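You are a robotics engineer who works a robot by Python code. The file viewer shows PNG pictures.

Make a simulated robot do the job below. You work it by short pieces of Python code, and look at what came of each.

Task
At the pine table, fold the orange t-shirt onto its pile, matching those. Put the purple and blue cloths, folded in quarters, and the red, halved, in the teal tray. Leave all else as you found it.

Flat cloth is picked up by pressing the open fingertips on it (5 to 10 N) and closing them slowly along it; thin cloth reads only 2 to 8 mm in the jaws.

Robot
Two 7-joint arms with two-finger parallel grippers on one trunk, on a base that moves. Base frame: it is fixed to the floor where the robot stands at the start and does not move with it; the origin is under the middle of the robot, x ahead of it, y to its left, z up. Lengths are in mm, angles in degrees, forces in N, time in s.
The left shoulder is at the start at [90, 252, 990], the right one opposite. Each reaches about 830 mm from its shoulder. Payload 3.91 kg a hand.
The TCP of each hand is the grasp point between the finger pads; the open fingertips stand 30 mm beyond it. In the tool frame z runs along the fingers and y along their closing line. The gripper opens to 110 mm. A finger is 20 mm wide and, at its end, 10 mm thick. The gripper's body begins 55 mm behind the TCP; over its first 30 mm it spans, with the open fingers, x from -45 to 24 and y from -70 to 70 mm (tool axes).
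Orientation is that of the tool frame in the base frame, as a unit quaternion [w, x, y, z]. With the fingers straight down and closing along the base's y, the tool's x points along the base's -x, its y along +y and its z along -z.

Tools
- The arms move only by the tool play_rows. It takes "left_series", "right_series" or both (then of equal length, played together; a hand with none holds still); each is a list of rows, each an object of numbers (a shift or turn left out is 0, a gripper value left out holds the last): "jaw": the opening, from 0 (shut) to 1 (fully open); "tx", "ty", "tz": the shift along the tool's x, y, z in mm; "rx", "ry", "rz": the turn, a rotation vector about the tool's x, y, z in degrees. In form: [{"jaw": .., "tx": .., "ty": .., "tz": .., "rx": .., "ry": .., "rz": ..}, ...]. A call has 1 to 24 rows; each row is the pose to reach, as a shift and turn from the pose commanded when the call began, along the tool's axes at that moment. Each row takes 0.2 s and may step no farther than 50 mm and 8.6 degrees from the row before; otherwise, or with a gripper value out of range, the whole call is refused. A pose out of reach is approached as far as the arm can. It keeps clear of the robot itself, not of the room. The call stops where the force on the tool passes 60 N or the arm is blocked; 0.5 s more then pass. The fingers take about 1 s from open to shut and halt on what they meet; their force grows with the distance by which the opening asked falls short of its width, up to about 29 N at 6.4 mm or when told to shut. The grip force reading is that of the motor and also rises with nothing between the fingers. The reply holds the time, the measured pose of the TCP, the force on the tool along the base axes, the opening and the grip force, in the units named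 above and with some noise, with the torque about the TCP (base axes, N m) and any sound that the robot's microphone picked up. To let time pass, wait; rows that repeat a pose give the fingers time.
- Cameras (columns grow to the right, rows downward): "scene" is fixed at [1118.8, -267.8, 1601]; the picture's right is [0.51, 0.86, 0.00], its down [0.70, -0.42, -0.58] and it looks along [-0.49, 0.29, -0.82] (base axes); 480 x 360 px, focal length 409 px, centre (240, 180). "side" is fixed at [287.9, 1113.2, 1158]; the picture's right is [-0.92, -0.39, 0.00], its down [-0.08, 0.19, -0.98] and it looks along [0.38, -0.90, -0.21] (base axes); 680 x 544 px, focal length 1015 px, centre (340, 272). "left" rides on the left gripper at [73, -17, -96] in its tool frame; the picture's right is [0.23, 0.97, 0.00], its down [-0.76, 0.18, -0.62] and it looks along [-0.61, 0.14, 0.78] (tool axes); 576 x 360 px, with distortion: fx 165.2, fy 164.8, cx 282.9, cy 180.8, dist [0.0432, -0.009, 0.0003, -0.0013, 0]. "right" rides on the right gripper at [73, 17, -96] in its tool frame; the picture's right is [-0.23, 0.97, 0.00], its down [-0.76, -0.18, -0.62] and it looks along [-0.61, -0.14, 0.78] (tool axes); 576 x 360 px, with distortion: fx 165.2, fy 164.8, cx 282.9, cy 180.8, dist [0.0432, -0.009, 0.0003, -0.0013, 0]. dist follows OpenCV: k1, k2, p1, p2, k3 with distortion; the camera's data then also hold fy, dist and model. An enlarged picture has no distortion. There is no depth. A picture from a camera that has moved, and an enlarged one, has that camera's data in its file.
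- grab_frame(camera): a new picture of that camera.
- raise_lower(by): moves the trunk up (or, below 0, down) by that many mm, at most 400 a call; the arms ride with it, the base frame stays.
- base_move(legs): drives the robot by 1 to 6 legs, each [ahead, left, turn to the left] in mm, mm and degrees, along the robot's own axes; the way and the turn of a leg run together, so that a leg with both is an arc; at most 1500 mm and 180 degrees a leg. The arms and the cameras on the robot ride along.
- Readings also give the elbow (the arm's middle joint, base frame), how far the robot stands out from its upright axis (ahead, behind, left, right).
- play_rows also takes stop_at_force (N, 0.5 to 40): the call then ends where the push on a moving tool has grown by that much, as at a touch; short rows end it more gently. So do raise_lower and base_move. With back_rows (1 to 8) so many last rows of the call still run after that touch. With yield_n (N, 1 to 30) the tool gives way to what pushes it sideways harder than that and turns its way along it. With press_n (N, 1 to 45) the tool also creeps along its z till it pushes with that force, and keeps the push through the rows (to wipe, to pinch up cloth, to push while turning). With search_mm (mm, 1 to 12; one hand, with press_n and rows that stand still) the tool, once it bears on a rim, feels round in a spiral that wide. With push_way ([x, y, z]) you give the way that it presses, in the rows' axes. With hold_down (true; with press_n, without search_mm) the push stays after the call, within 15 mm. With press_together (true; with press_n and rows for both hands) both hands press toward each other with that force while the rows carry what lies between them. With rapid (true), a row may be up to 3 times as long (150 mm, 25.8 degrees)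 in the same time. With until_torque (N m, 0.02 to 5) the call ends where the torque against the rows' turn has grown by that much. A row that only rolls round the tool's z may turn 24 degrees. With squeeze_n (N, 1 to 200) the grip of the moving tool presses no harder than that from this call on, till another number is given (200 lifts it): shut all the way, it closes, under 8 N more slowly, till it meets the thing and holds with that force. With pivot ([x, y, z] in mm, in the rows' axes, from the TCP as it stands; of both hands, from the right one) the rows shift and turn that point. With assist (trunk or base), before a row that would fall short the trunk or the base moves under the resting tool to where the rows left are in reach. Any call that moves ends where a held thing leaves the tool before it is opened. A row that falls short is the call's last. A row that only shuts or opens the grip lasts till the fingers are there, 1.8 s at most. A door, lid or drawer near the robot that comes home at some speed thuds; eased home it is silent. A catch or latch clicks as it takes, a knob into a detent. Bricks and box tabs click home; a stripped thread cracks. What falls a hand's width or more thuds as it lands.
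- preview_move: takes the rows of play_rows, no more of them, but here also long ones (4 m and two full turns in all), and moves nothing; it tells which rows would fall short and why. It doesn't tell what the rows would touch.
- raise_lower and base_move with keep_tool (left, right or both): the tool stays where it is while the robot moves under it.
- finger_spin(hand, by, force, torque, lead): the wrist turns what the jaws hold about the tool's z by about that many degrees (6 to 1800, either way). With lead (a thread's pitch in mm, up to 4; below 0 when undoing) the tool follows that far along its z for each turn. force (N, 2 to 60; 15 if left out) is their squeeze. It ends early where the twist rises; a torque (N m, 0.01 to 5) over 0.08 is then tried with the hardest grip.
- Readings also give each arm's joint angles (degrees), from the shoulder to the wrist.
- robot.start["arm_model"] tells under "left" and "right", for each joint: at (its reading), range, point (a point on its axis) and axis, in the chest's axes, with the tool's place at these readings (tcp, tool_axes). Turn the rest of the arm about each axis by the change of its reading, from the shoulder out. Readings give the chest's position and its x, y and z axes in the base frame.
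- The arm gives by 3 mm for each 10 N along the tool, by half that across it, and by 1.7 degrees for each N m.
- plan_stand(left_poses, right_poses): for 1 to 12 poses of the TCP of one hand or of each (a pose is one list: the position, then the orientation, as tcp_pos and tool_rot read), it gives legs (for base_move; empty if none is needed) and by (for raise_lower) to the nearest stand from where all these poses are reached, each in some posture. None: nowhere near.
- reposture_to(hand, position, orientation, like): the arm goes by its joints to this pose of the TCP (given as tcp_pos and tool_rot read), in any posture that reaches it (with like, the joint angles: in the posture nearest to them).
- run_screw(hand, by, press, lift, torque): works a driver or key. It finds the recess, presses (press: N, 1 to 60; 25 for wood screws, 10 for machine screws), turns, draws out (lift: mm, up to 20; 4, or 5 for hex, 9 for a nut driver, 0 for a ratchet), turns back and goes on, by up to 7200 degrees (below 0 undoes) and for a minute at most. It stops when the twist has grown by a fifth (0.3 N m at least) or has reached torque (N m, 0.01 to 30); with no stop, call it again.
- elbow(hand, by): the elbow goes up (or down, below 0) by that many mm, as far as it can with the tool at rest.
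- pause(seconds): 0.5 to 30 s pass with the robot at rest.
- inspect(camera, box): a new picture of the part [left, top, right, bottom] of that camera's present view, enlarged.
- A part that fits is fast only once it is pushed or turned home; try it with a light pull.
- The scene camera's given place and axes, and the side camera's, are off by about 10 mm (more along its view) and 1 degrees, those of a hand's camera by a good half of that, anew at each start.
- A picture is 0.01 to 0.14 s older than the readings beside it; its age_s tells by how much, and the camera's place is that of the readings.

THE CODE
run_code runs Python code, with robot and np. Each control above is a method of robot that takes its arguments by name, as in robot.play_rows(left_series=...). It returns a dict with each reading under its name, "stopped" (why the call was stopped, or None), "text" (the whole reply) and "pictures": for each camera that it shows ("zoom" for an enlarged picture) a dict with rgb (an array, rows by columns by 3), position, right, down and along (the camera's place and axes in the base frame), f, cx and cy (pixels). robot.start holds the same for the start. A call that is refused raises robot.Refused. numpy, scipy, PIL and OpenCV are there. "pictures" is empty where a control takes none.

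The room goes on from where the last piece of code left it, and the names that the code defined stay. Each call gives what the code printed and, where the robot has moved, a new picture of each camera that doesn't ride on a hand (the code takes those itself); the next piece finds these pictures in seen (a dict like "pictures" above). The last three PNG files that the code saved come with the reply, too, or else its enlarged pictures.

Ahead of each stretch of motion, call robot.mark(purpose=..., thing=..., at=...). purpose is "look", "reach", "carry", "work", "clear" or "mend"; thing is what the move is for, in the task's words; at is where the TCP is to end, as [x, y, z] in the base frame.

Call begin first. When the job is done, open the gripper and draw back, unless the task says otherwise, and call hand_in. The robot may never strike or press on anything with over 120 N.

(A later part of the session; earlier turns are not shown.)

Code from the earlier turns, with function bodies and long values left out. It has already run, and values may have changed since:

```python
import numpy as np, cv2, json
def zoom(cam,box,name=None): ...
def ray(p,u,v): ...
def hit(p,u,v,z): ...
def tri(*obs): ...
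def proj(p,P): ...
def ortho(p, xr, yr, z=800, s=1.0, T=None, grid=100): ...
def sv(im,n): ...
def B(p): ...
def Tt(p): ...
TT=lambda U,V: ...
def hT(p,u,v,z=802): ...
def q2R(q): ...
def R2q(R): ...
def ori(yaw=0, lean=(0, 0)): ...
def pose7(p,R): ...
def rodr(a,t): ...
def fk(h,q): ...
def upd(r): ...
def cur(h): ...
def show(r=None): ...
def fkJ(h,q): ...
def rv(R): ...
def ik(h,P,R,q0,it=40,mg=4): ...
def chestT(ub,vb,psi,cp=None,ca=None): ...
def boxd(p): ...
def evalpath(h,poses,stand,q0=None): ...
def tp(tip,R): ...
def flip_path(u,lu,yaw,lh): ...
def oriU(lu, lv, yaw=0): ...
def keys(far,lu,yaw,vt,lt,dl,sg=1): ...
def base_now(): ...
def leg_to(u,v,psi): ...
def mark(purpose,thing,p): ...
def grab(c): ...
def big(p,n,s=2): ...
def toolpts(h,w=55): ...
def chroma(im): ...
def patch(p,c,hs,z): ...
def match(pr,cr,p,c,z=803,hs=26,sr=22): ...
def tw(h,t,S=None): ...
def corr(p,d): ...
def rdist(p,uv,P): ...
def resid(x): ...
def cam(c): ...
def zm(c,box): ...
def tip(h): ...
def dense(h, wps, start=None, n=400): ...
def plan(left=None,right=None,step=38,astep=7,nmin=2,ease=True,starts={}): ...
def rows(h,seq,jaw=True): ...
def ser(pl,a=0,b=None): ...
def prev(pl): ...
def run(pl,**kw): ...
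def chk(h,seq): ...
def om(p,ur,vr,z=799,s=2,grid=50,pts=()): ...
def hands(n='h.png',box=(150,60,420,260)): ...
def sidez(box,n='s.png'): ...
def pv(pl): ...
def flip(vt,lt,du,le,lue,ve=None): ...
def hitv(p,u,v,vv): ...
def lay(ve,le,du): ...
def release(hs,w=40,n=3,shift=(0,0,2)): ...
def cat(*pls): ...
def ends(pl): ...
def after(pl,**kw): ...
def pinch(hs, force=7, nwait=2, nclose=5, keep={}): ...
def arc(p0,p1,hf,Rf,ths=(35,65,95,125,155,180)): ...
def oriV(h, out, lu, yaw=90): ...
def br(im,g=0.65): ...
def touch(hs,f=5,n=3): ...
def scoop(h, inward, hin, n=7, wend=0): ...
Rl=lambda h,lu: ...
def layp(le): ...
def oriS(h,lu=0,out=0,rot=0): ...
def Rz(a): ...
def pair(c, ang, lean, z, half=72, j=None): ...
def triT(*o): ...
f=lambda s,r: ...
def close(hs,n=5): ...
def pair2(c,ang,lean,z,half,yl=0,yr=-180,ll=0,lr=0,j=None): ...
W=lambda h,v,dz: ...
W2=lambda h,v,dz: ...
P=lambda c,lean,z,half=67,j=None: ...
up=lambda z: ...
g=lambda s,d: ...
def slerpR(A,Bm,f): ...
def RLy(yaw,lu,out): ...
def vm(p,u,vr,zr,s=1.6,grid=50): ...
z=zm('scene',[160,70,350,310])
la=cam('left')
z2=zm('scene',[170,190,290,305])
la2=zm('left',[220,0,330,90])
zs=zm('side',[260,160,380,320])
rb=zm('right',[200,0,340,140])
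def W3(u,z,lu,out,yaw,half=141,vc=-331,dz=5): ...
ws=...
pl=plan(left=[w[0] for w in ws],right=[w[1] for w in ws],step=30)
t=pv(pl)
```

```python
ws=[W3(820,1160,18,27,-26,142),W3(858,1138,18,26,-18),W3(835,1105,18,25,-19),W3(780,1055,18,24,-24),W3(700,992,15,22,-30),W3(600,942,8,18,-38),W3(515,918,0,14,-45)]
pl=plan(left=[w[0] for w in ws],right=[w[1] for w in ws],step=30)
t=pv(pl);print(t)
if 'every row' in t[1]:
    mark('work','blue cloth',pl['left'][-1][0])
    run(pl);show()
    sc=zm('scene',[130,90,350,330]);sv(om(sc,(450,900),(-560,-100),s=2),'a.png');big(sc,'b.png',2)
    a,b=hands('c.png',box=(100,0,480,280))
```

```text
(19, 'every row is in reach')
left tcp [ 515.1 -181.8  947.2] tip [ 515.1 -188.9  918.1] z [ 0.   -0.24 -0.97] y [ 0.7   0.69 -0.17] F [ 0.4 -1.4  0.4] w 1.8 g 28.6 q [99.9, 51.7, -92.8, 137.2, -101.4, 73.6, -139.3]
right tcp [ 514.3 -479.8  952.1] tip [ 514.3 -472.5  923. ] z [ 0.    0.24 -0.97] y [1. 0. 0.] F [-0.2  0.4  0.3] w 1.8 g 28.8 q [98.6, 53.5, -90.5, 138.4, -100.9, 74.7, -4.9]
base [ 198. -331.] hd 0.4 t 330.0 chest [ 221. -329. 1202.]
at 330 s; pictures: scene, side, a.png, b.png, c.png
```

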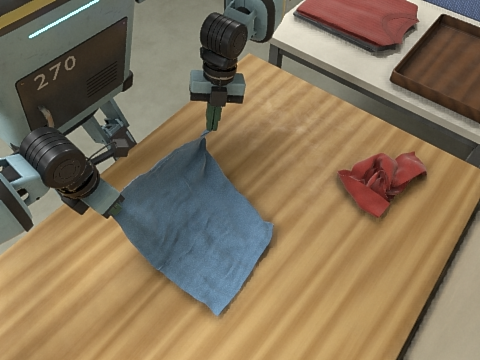

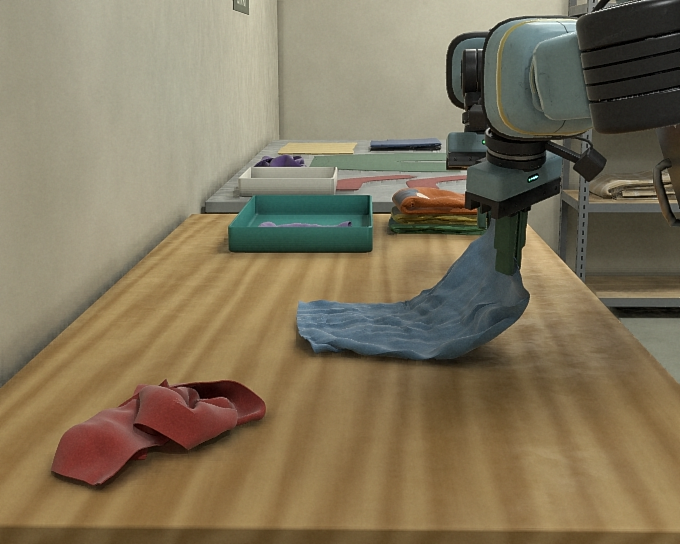

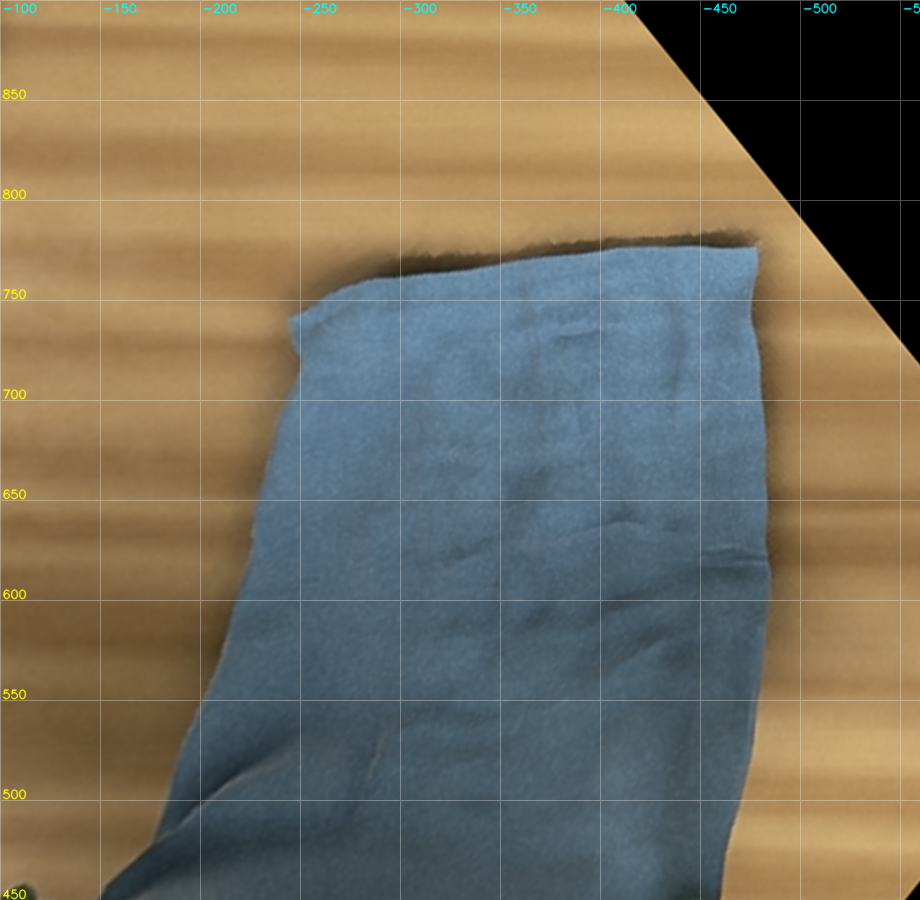

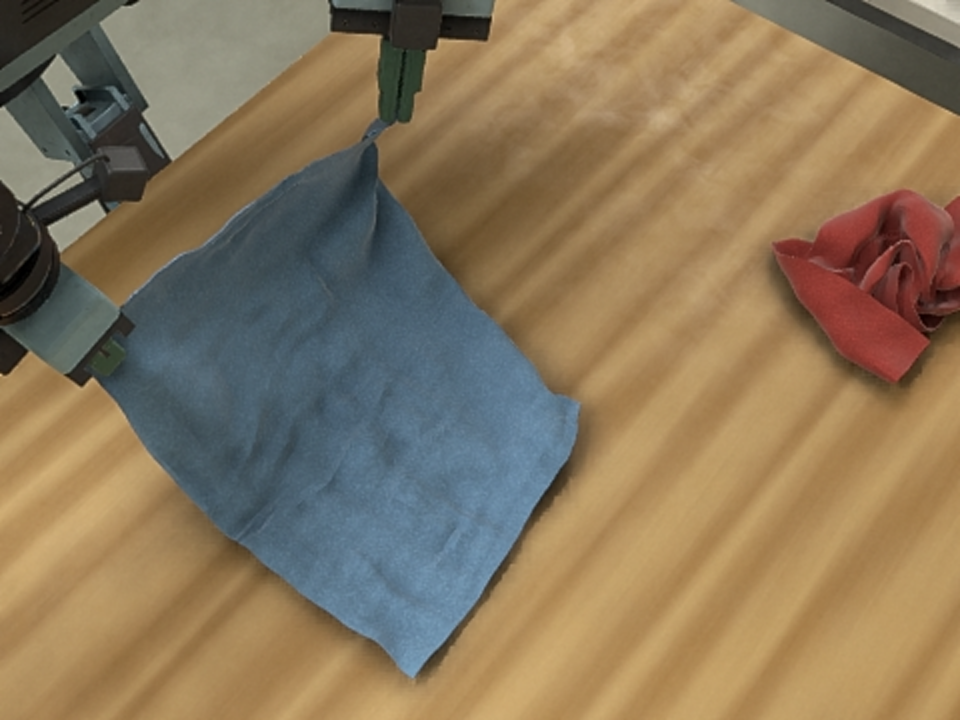

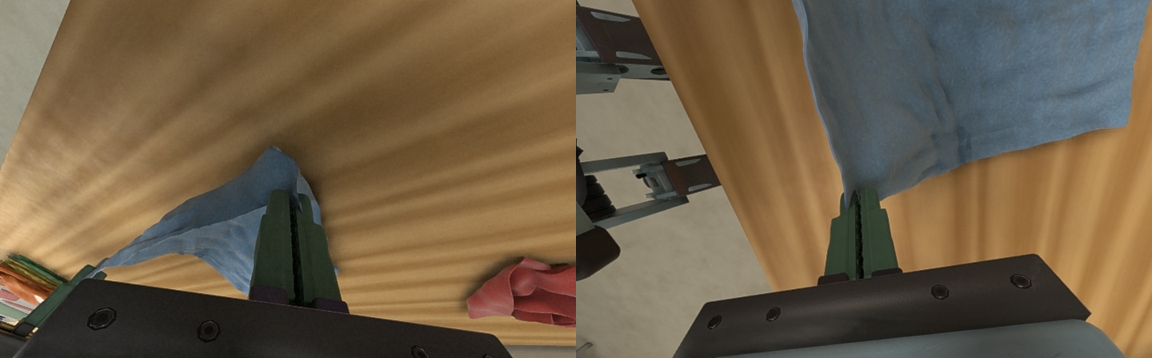

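```python
zs=zm('side',[280,250,420,380]);sv(cv2.resize(br(zs['rgb'],0.75),None,fx=1.6,fy=1.6),'a.png')
zs2=zm('side',[410,220,550,380]);sv(cv2.resize(br(zs2['rgb'],0.7),None,fx=1.6,fy=1.6),'b.png')
z=zm('scene',[225,190,295,280]);big(z,'c.png',2)
```

```text
at 330 s; pictures: a.png, b.png, c.png
```

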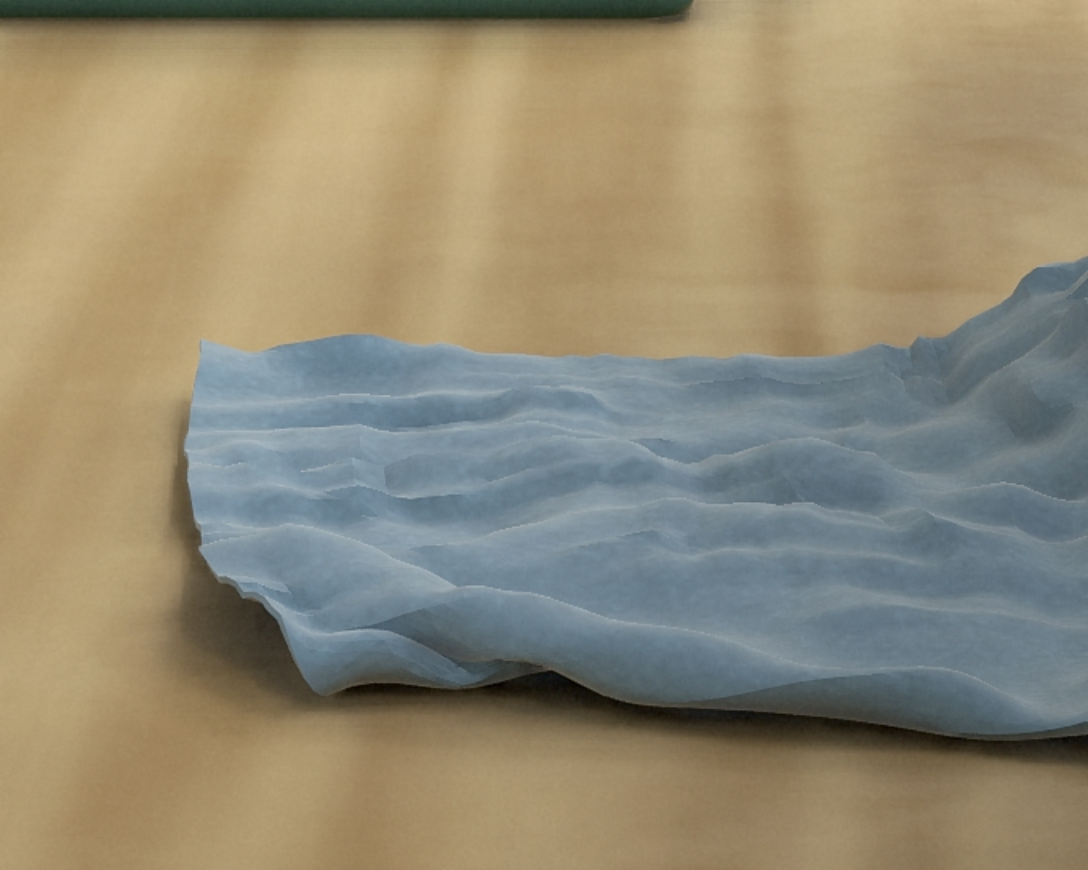

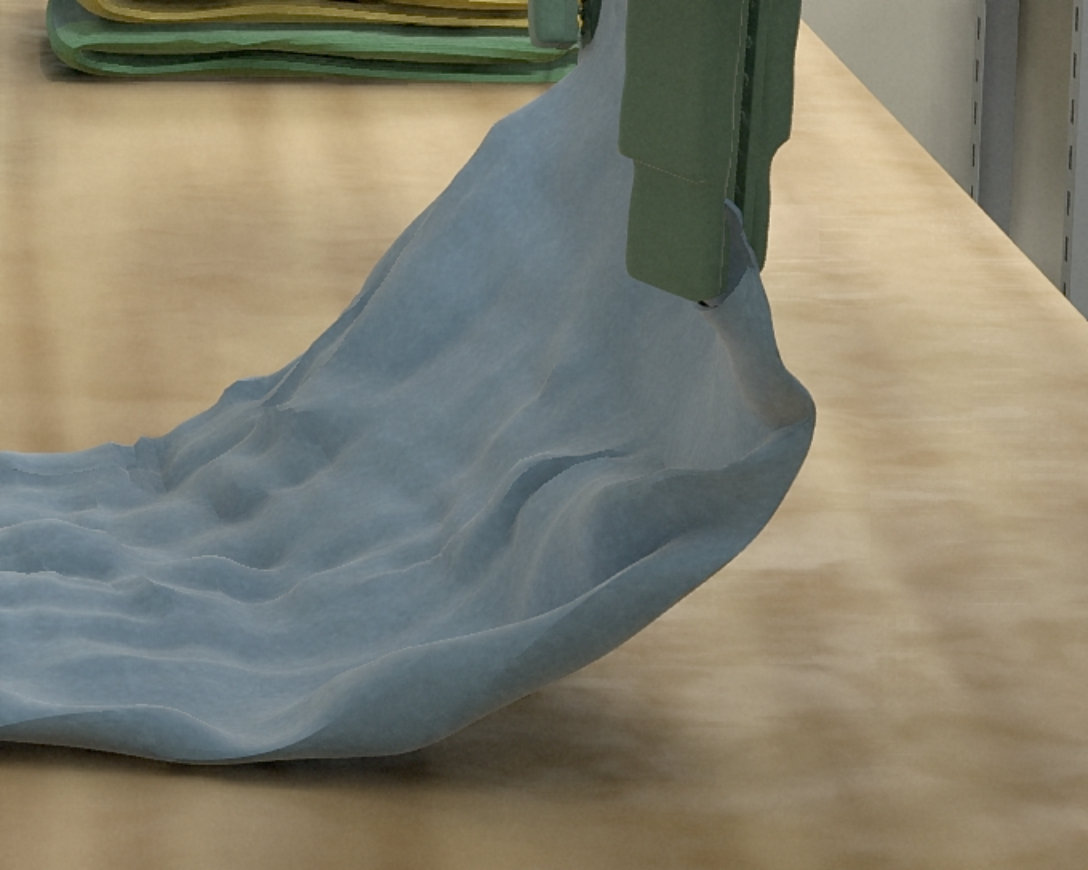

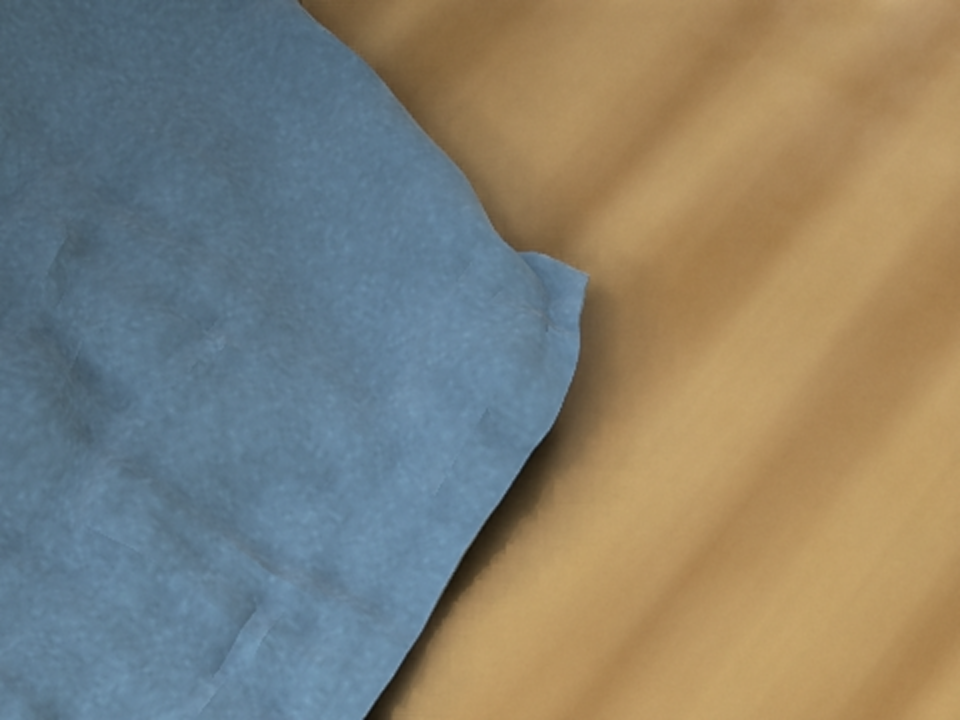

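```python
Lw=[((530,-225,985),RLy(-52,8,10),None),((548,-258,1065),RLy(-62,16,6),None),((565,-275,1138),RLy(-70,24,4),None)]
Rw=[((552,-506,1010),oriS('right',8,20,5),None),((605,-527,1125),oriS('right',16,30,12),None),((652,-521,1242),oriS('right',22,42,20),None)]
pl=plan(left=Lw,right=Rw,step=34)
print([round(float(np.linalg.norm((l[0]+30*l[1][:,2])-(r[0]+30*r[1][:,2])))) for l,r in zip(pl['left'],pl['right'])])
t=pv(pl);print(t)
```

```text
[284, 284, 284, 283, 282, 282, 282, 281, 280, 280, 281, 281]
(12, 'every row is in reach')
at 330 s; pictures: scene, side
```

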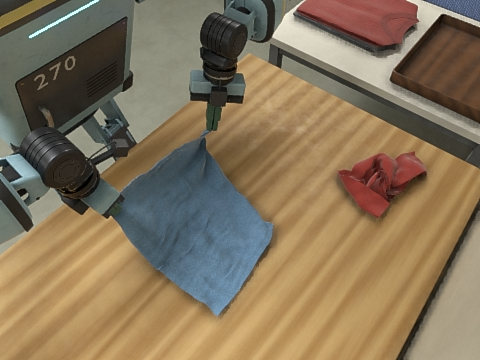

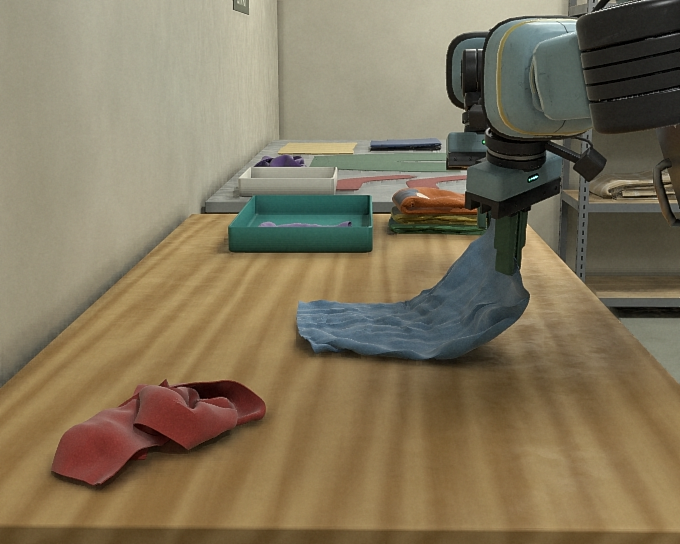

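```python
a=zm('left',[160,90,350,240]);sv(cv2.resize(br(a['rgb'],.7),None,fx=2,fy=2),'a.png')
b=zm('right',[230,0,576,200]);sv(cv2.resize(br(b['rgb'],.8),None,fx=2,fy=2),'b.png')
rb=cam('right');sv(om(rb,(450,900),(-560,-100),s=2,z=803),'c.png')
```

```text
at 330 s; pictures: a.png, b.png, c.png
```

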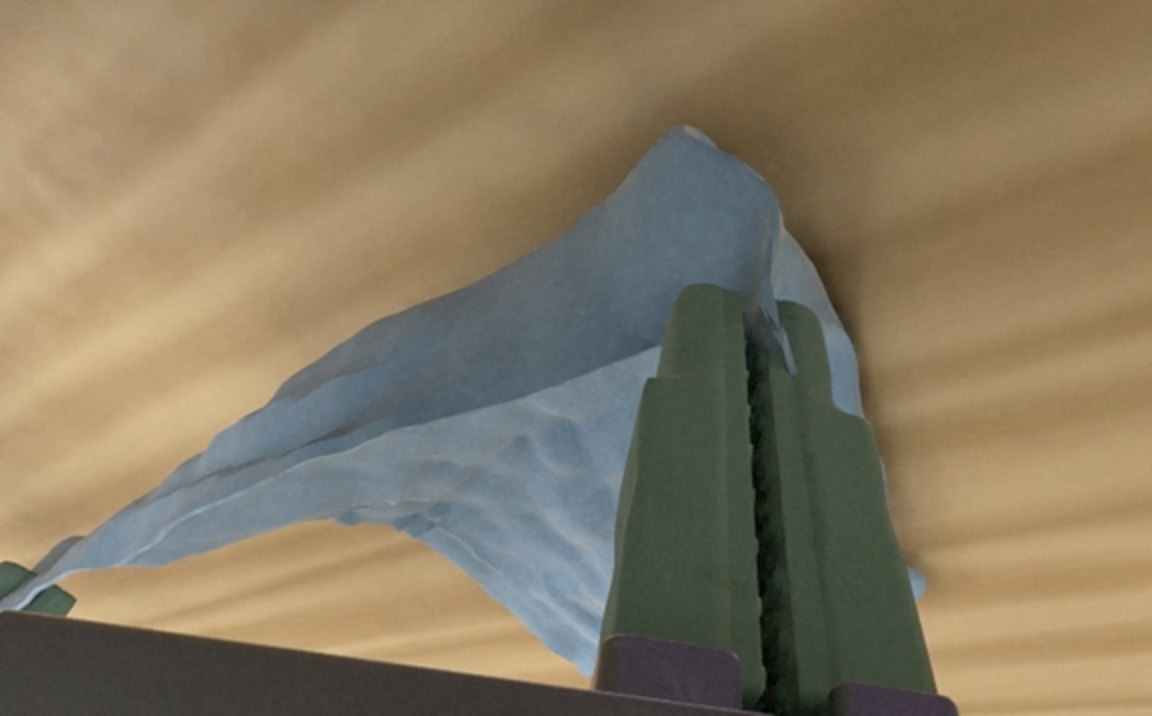

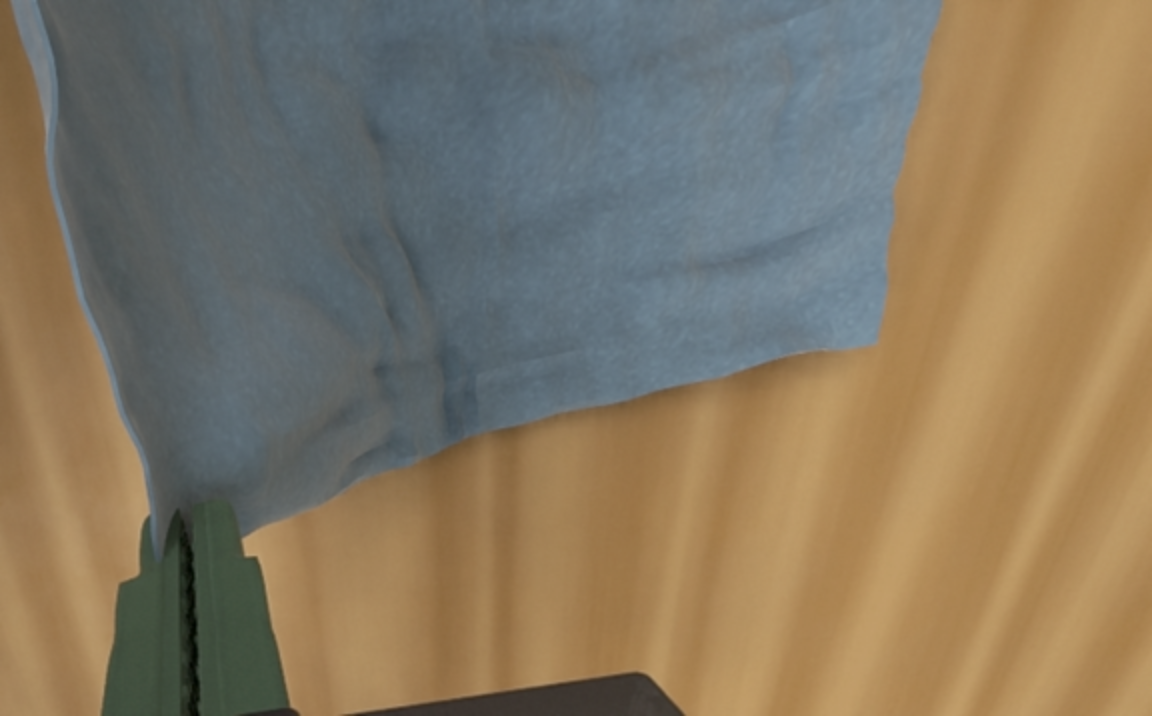

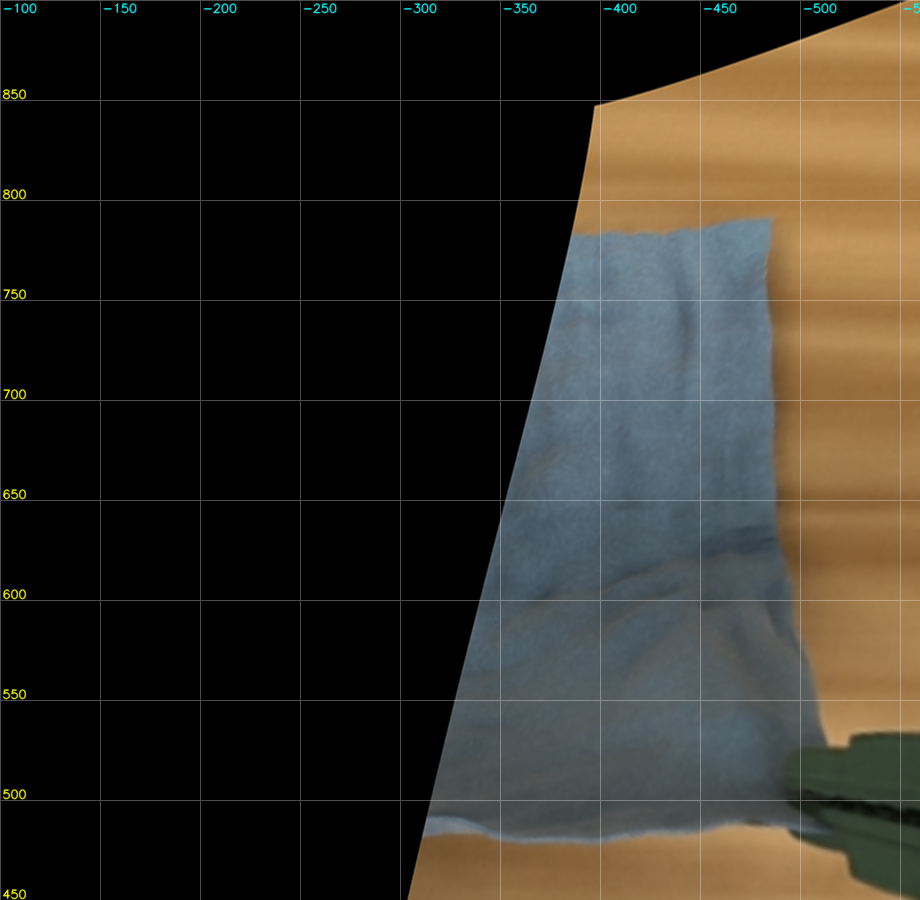

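```python
mark('mend','blue cloth',pl['right'][-1][0])
run(pl);show()
upd(robot.pause(seconds=1.0))
z=zm('scene',[80,60,300,300]);big(z,'a.png',2)
a=cam('left');b=cam('right');sv(cv2.resize(np.vstack([a['rgb'],b['rgb']]),None,fx=1.5,fy=1.5),'b.png')
zs=zm('side',[330,0,600,320]);sv(cv2.resize(br(zs['rgb'],.75),None,fx=1.4,fy=1.4),'c.png')
```

```text
left tcp [ 552.9 -274.9 1167.5] tip [ 565.2 -277.4 1140.3] z [ 0.41 -0.08 -0.91] y [0.87 0.34 0.36] F [ 1.9 -6.8  3.4] w 1.8 g 29.0 q [129.8, 25.8, -78.4, 128.7, -88.6, 95.2, -147.8]
right tcp [ 651.5 -541.2 1261.9] tip [ 652.4 -519.5 1241.3] z [ 0.03  0.72 -0.69] y [0.87 0.32 0.37] F [-1.9  5.6 -2.1] w 1.8 g 28.9 q [117.2, 57.5, -64.1, 99.4, -51.0, 83.2, -66.0]
base [ 198. -331.] hd 0.4 t 332.8 chest [ 221. -330. 1202.]
at 335 s; pictures: scene, side, a.png, b.png, c.png
```

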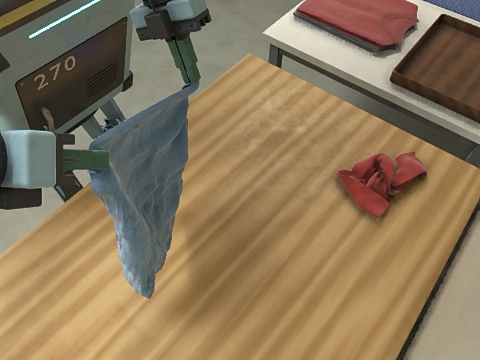

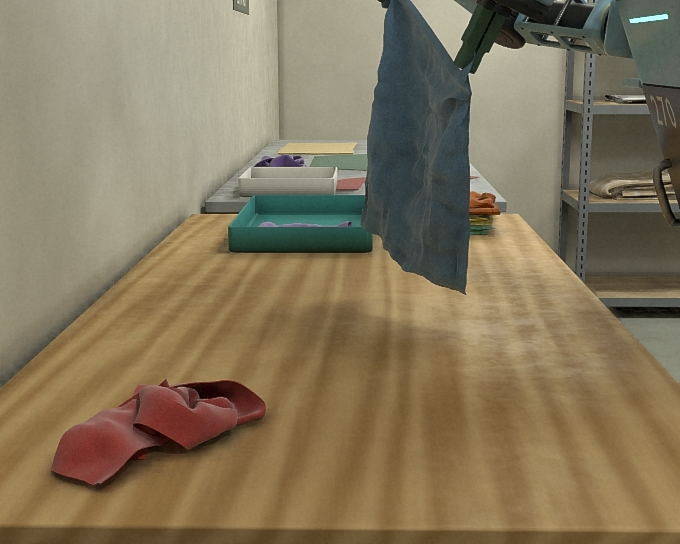

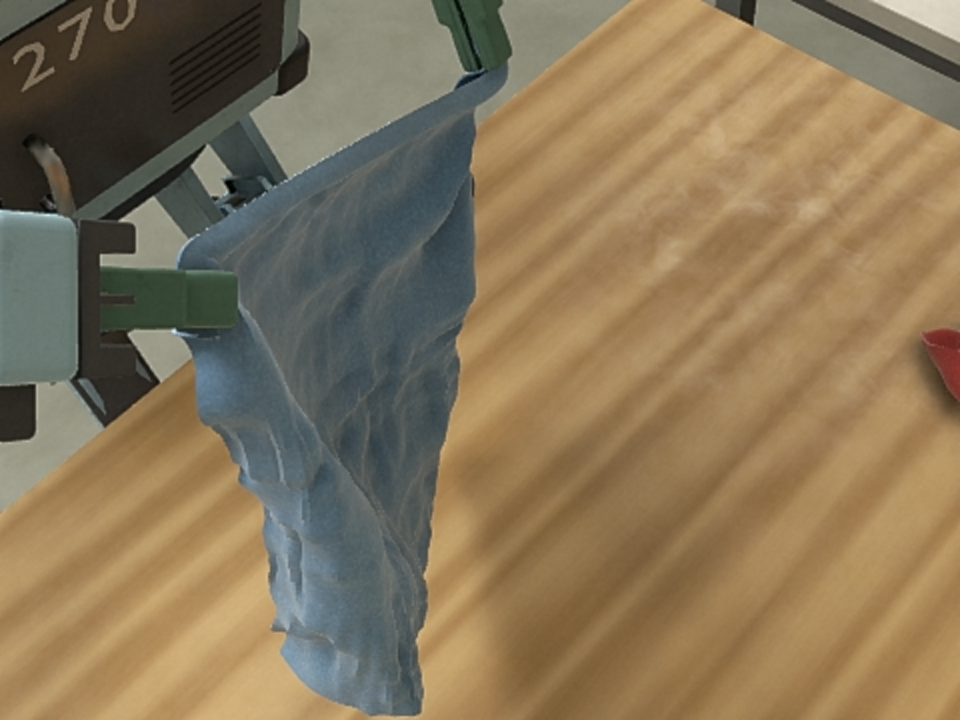

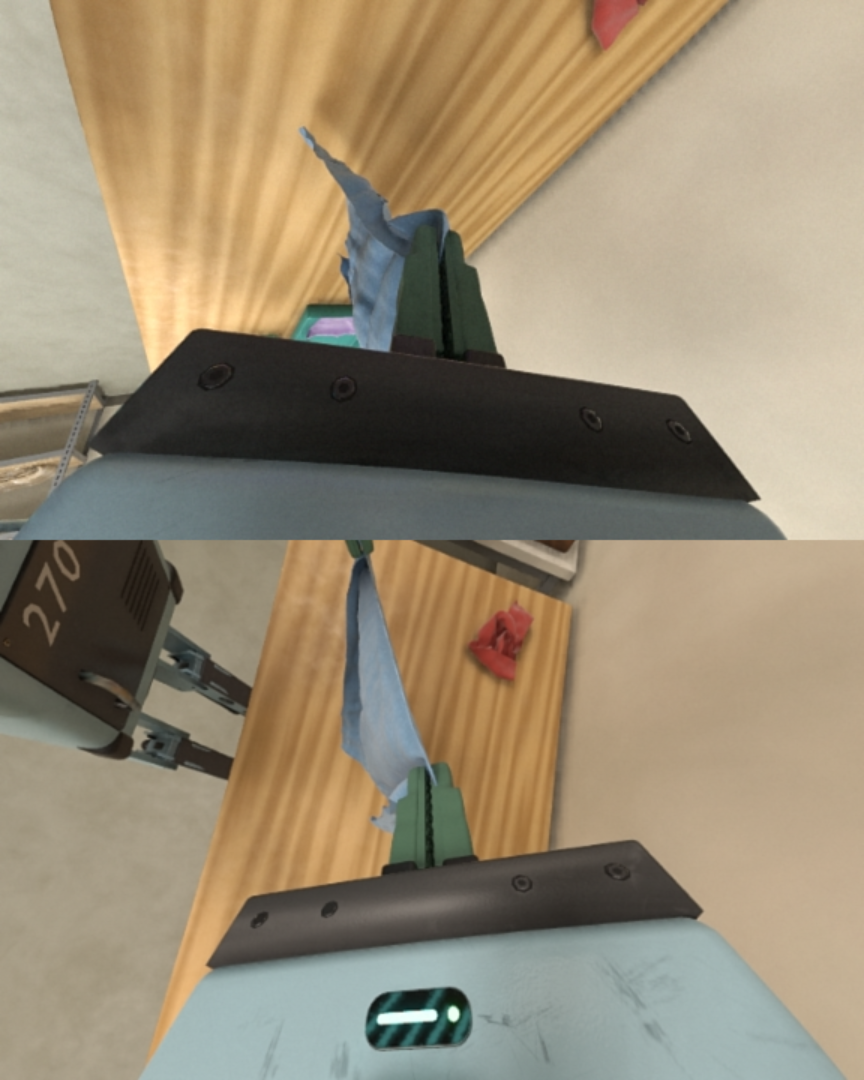

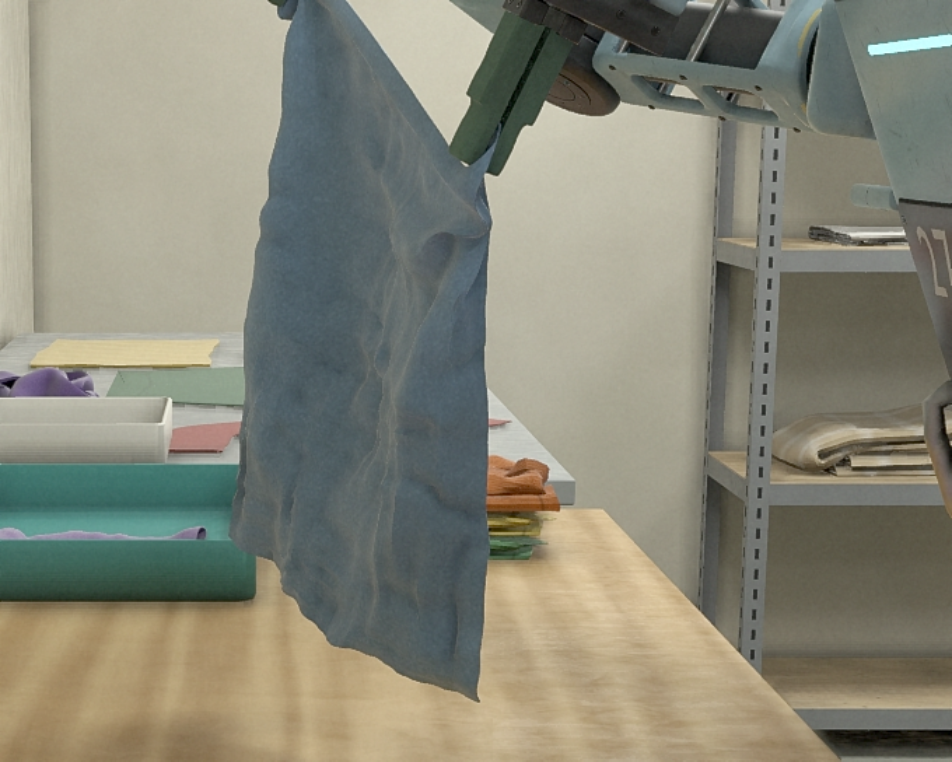

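```python
la=cam('left');sd=cam('side')
print('BL',triT((zs,478/1.4,700/1.4),(a,302/1.5,128/1.5)))
Lw=[((552,-250,1145),RLy(-70,24,4),None),((540,-228,1140),RLy(-70,24,4),None)]
Rw=[((600,-508,1185),oriS('right',23,28,16),None),((540,-492,1130),oriS('right',24,10,12),None)]
pl=plan(left=Lw,right=Rw,step=30)
print([round(float(np.linalg.norm((l[0]+30*l[1][:,2])-(r[0]+30*r[1][:,2])))) for l,r in zip(pl['left'],pl['right'])])
t=pv(pl);print(t)
```

```text
BL (array([ 541., -386.,  839.]), [4.2, 4.2])
[274, 269, 266, 265, 264, 264, 264]
(7, 'every row is in reach')
at 337 s; pictures: scene, side
```

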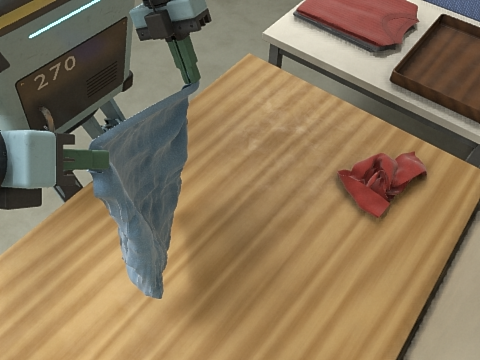

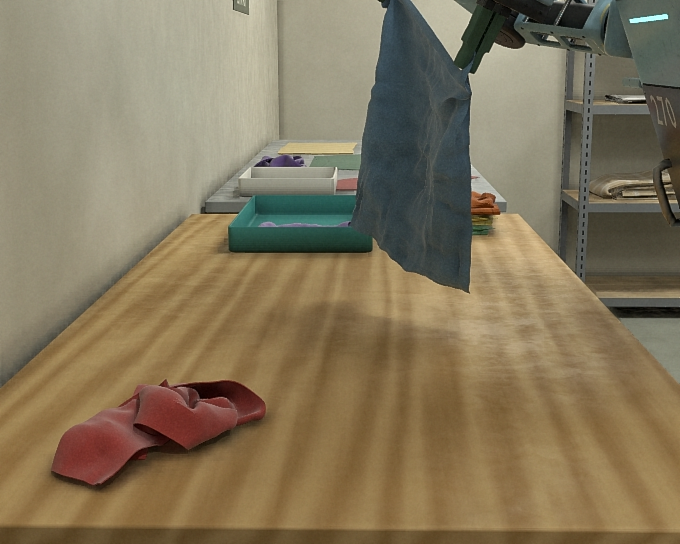

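```python
Lw=[((552,-250,1150),RLy(-70,24,4),None),((540,-228,1155),RLy(-70,25,4),None)]
Rw=[((600,-508,1192),oriS('right',23,28,16),None),((540,-492,1148),oriS('right',25,10,12),None)]
pl=plan(left=Lw,right=Rw,step=28)
t=pv(pl);print(t)
if 'every row' in t[1]:
    mark('mend','blue cloth',pl['right'][-1][0])
    run(pl);show()
    z=zm('scene',[60,60,280,300]);big(z,'a.png',2)
    a=cam('left');b=cam('right');sv(cv2.resize(np.vstack([a['rgb'],b['rgb']]),None,fx=1.5,fy=1.5),'b.png')
    zs=zm('side',[350,0,620,340]);sv(np.hstack([br(zs['rgb'],.75),cv2.resize(vm(z,535,(-560,-160),(790,1200)),(530,544))]),'c.png')
```

```text
(7, 'every row is in reach')
left tcp [ 527.7 -223.7 1180.2] tip [ 540.2 -225.5 1153. ] z [ 0.42 -0.06 -0.91] y [0.86 0.34 0.37] F [ 0.1 -0.8  0.2] w 1.8 g 28.7 q [131.1, 34.3, -74.4, 136.1, -82.9, 97.9, -148.4]
right tcp [ 529.8 -501.6 1175.2] tip [ 540.8 -494.1 1148.3] z [ 0.37  0.25 -0.9 ] y [0.89 0.19 0.42] F [-0.8  0.4 -0.5] w 1.8 g 28.9 q [127.8, 57.9, -71.9, 141.8, -79.0, 86.2, -16.5]
base [ 198. -331.] hd 0.4 t 339.9 chest [ 220. -329. 1203.]
at 341 s; pictures: scene, side, a.png, b.png, c.png
```

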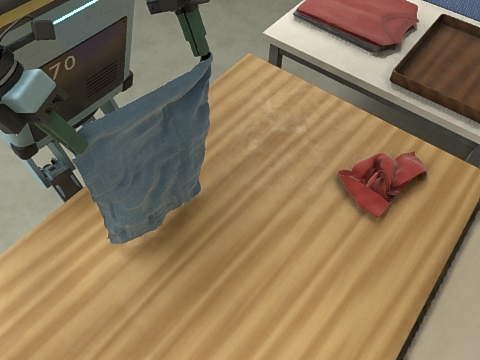

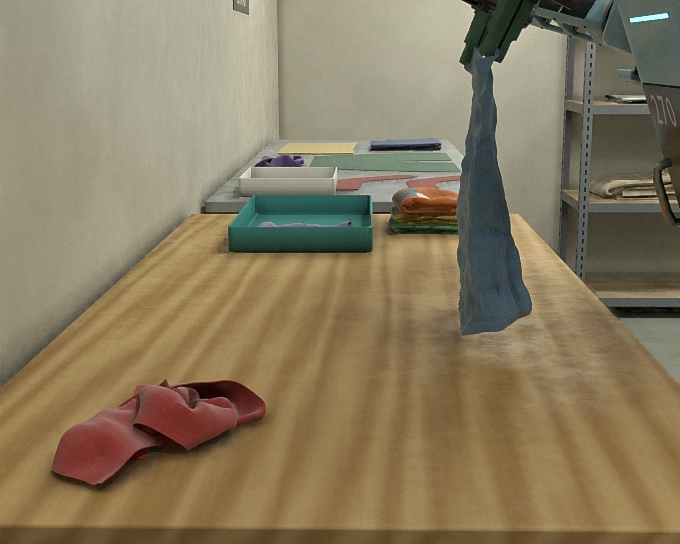

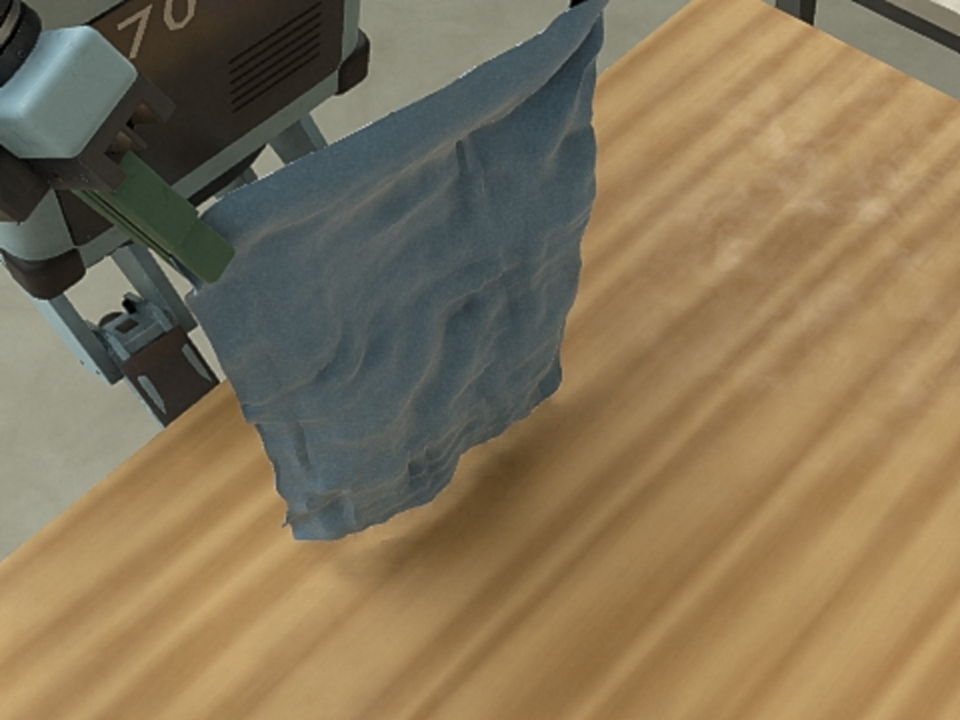

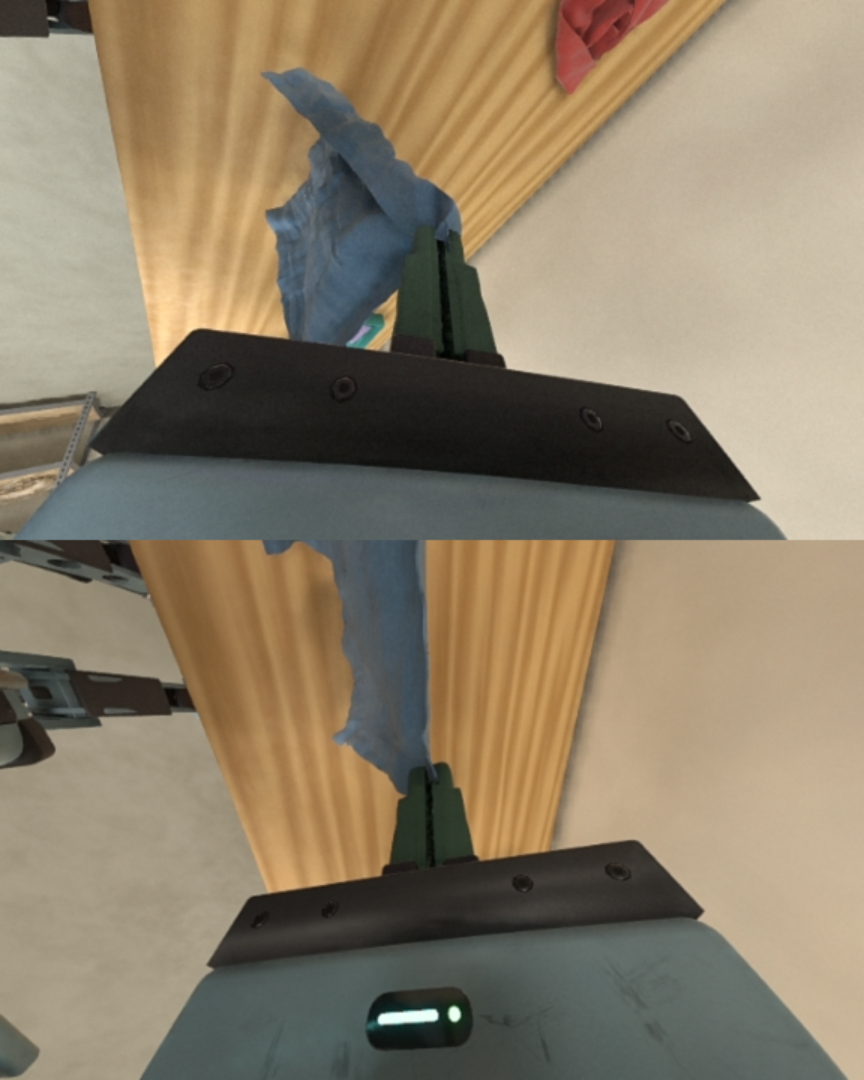

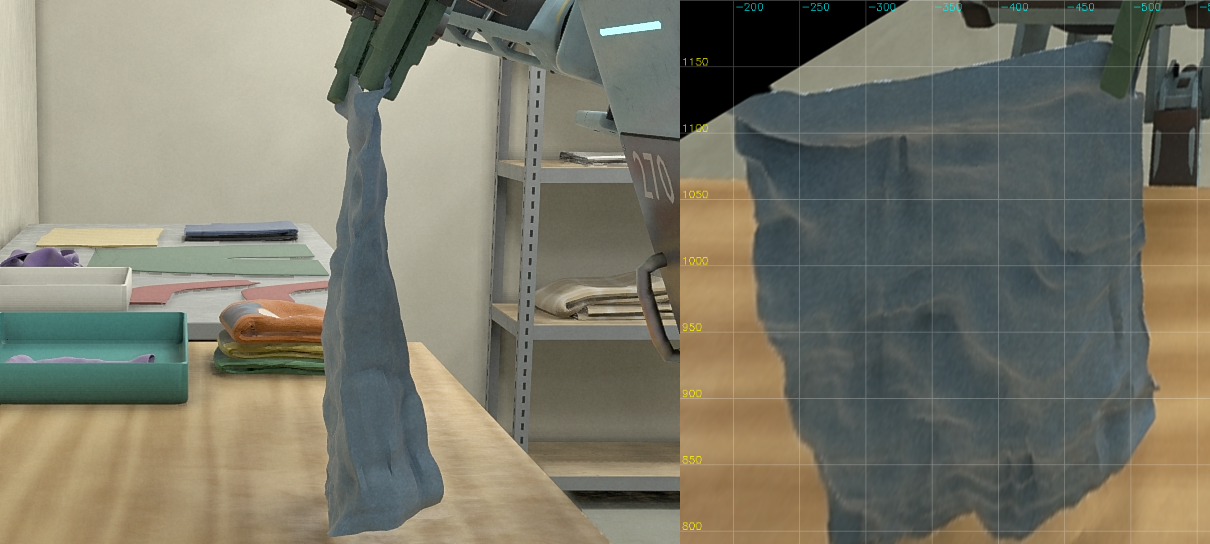

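```python
a=zm('left',[140,20,340,230]);b=zm('right',[150,0,350,210])
sv(cv2.resize(np.hstack([br(a['rgb'],.8),br(b['rgb'],.8)]),None,fx=1.3,fy=1.3),'a.png')
zs=zm('side',[400,200,580,350]);sv(cv2.resize(br(zs['rgb'],.7),None,fx=1.4,fy=1.4),'b.png')
z=zm('scene',[85,150,225,260]);big(z,'c.png',2)
```

```text
at 342 s; pictures: a.png, b.png, c.png
```

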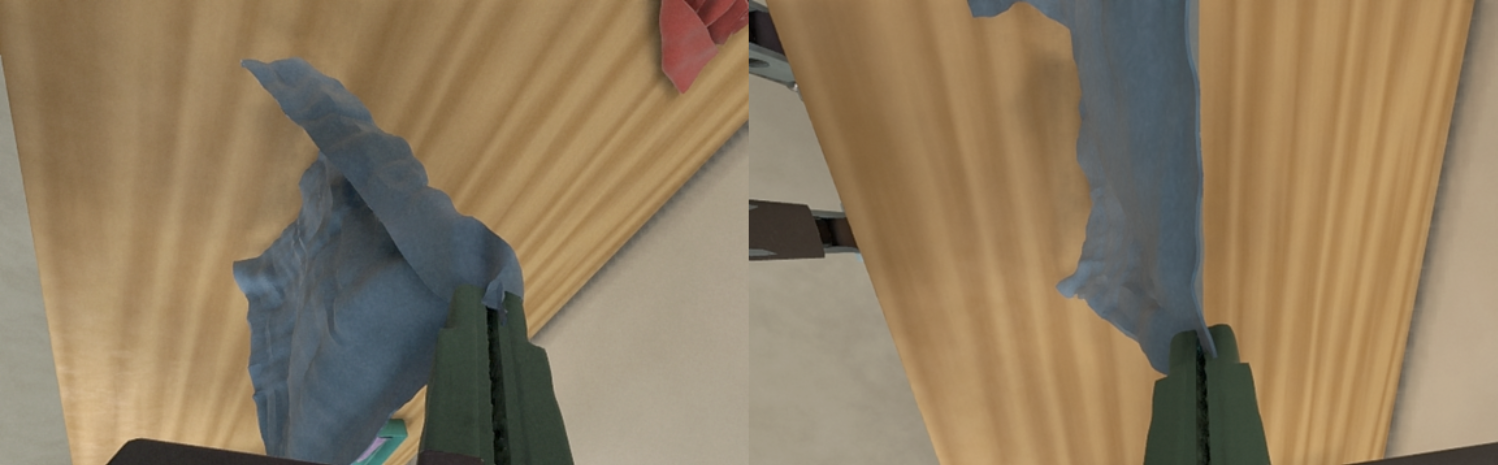

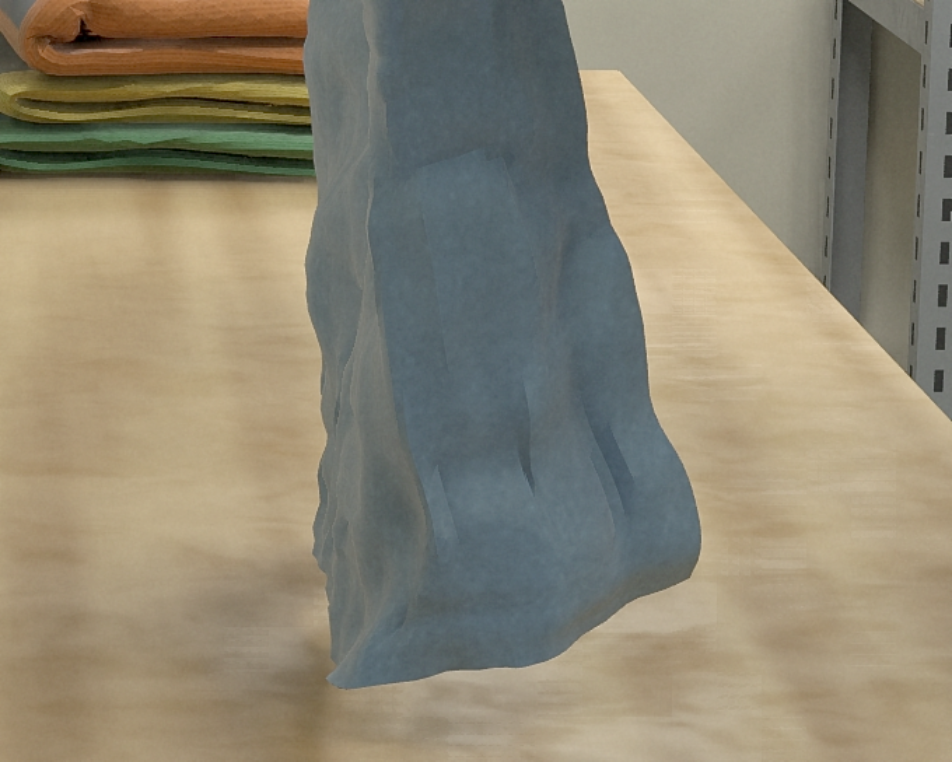

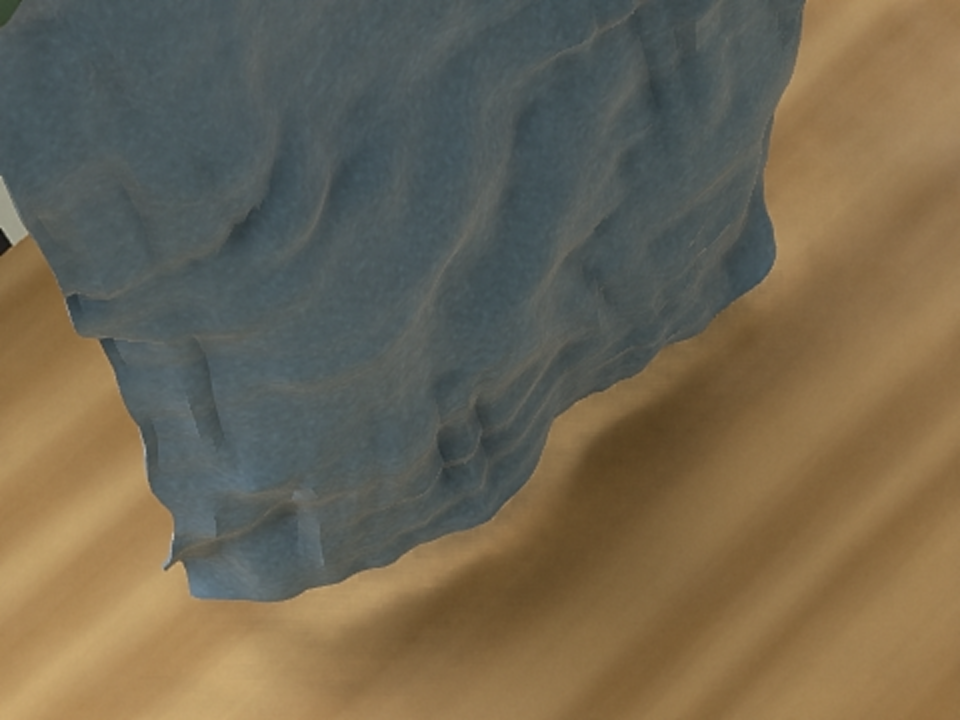

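```python
def W4(u,vl,z,dz,lu,yaw,rot=8,outl=4,outr=10,d=268):
    return ((u,vl,z),RLy(yaw,lu,outl),None),((u,vl-np.sqrt(d*d-dz*dz),z+dz),oriS('right',lu,outr,rot),None)
ws=[W4(540,-218,1112,42,24,-72,12),W4(568,-252,1075,38,23,-72,12),W4(628,-277,1025,22,22,-64,10),W4(715,-283,968,8,21,-45,6),W4(825,-280,920,5,20,-28,3)]
pl=plan(left=[w[0] for w in ws],right=[w[1] for w in ws],step=26)
t=pv(pl);print(t)
```

```text
(18, 'every row is in reach')
at 342 s; pictures: scene, side
```

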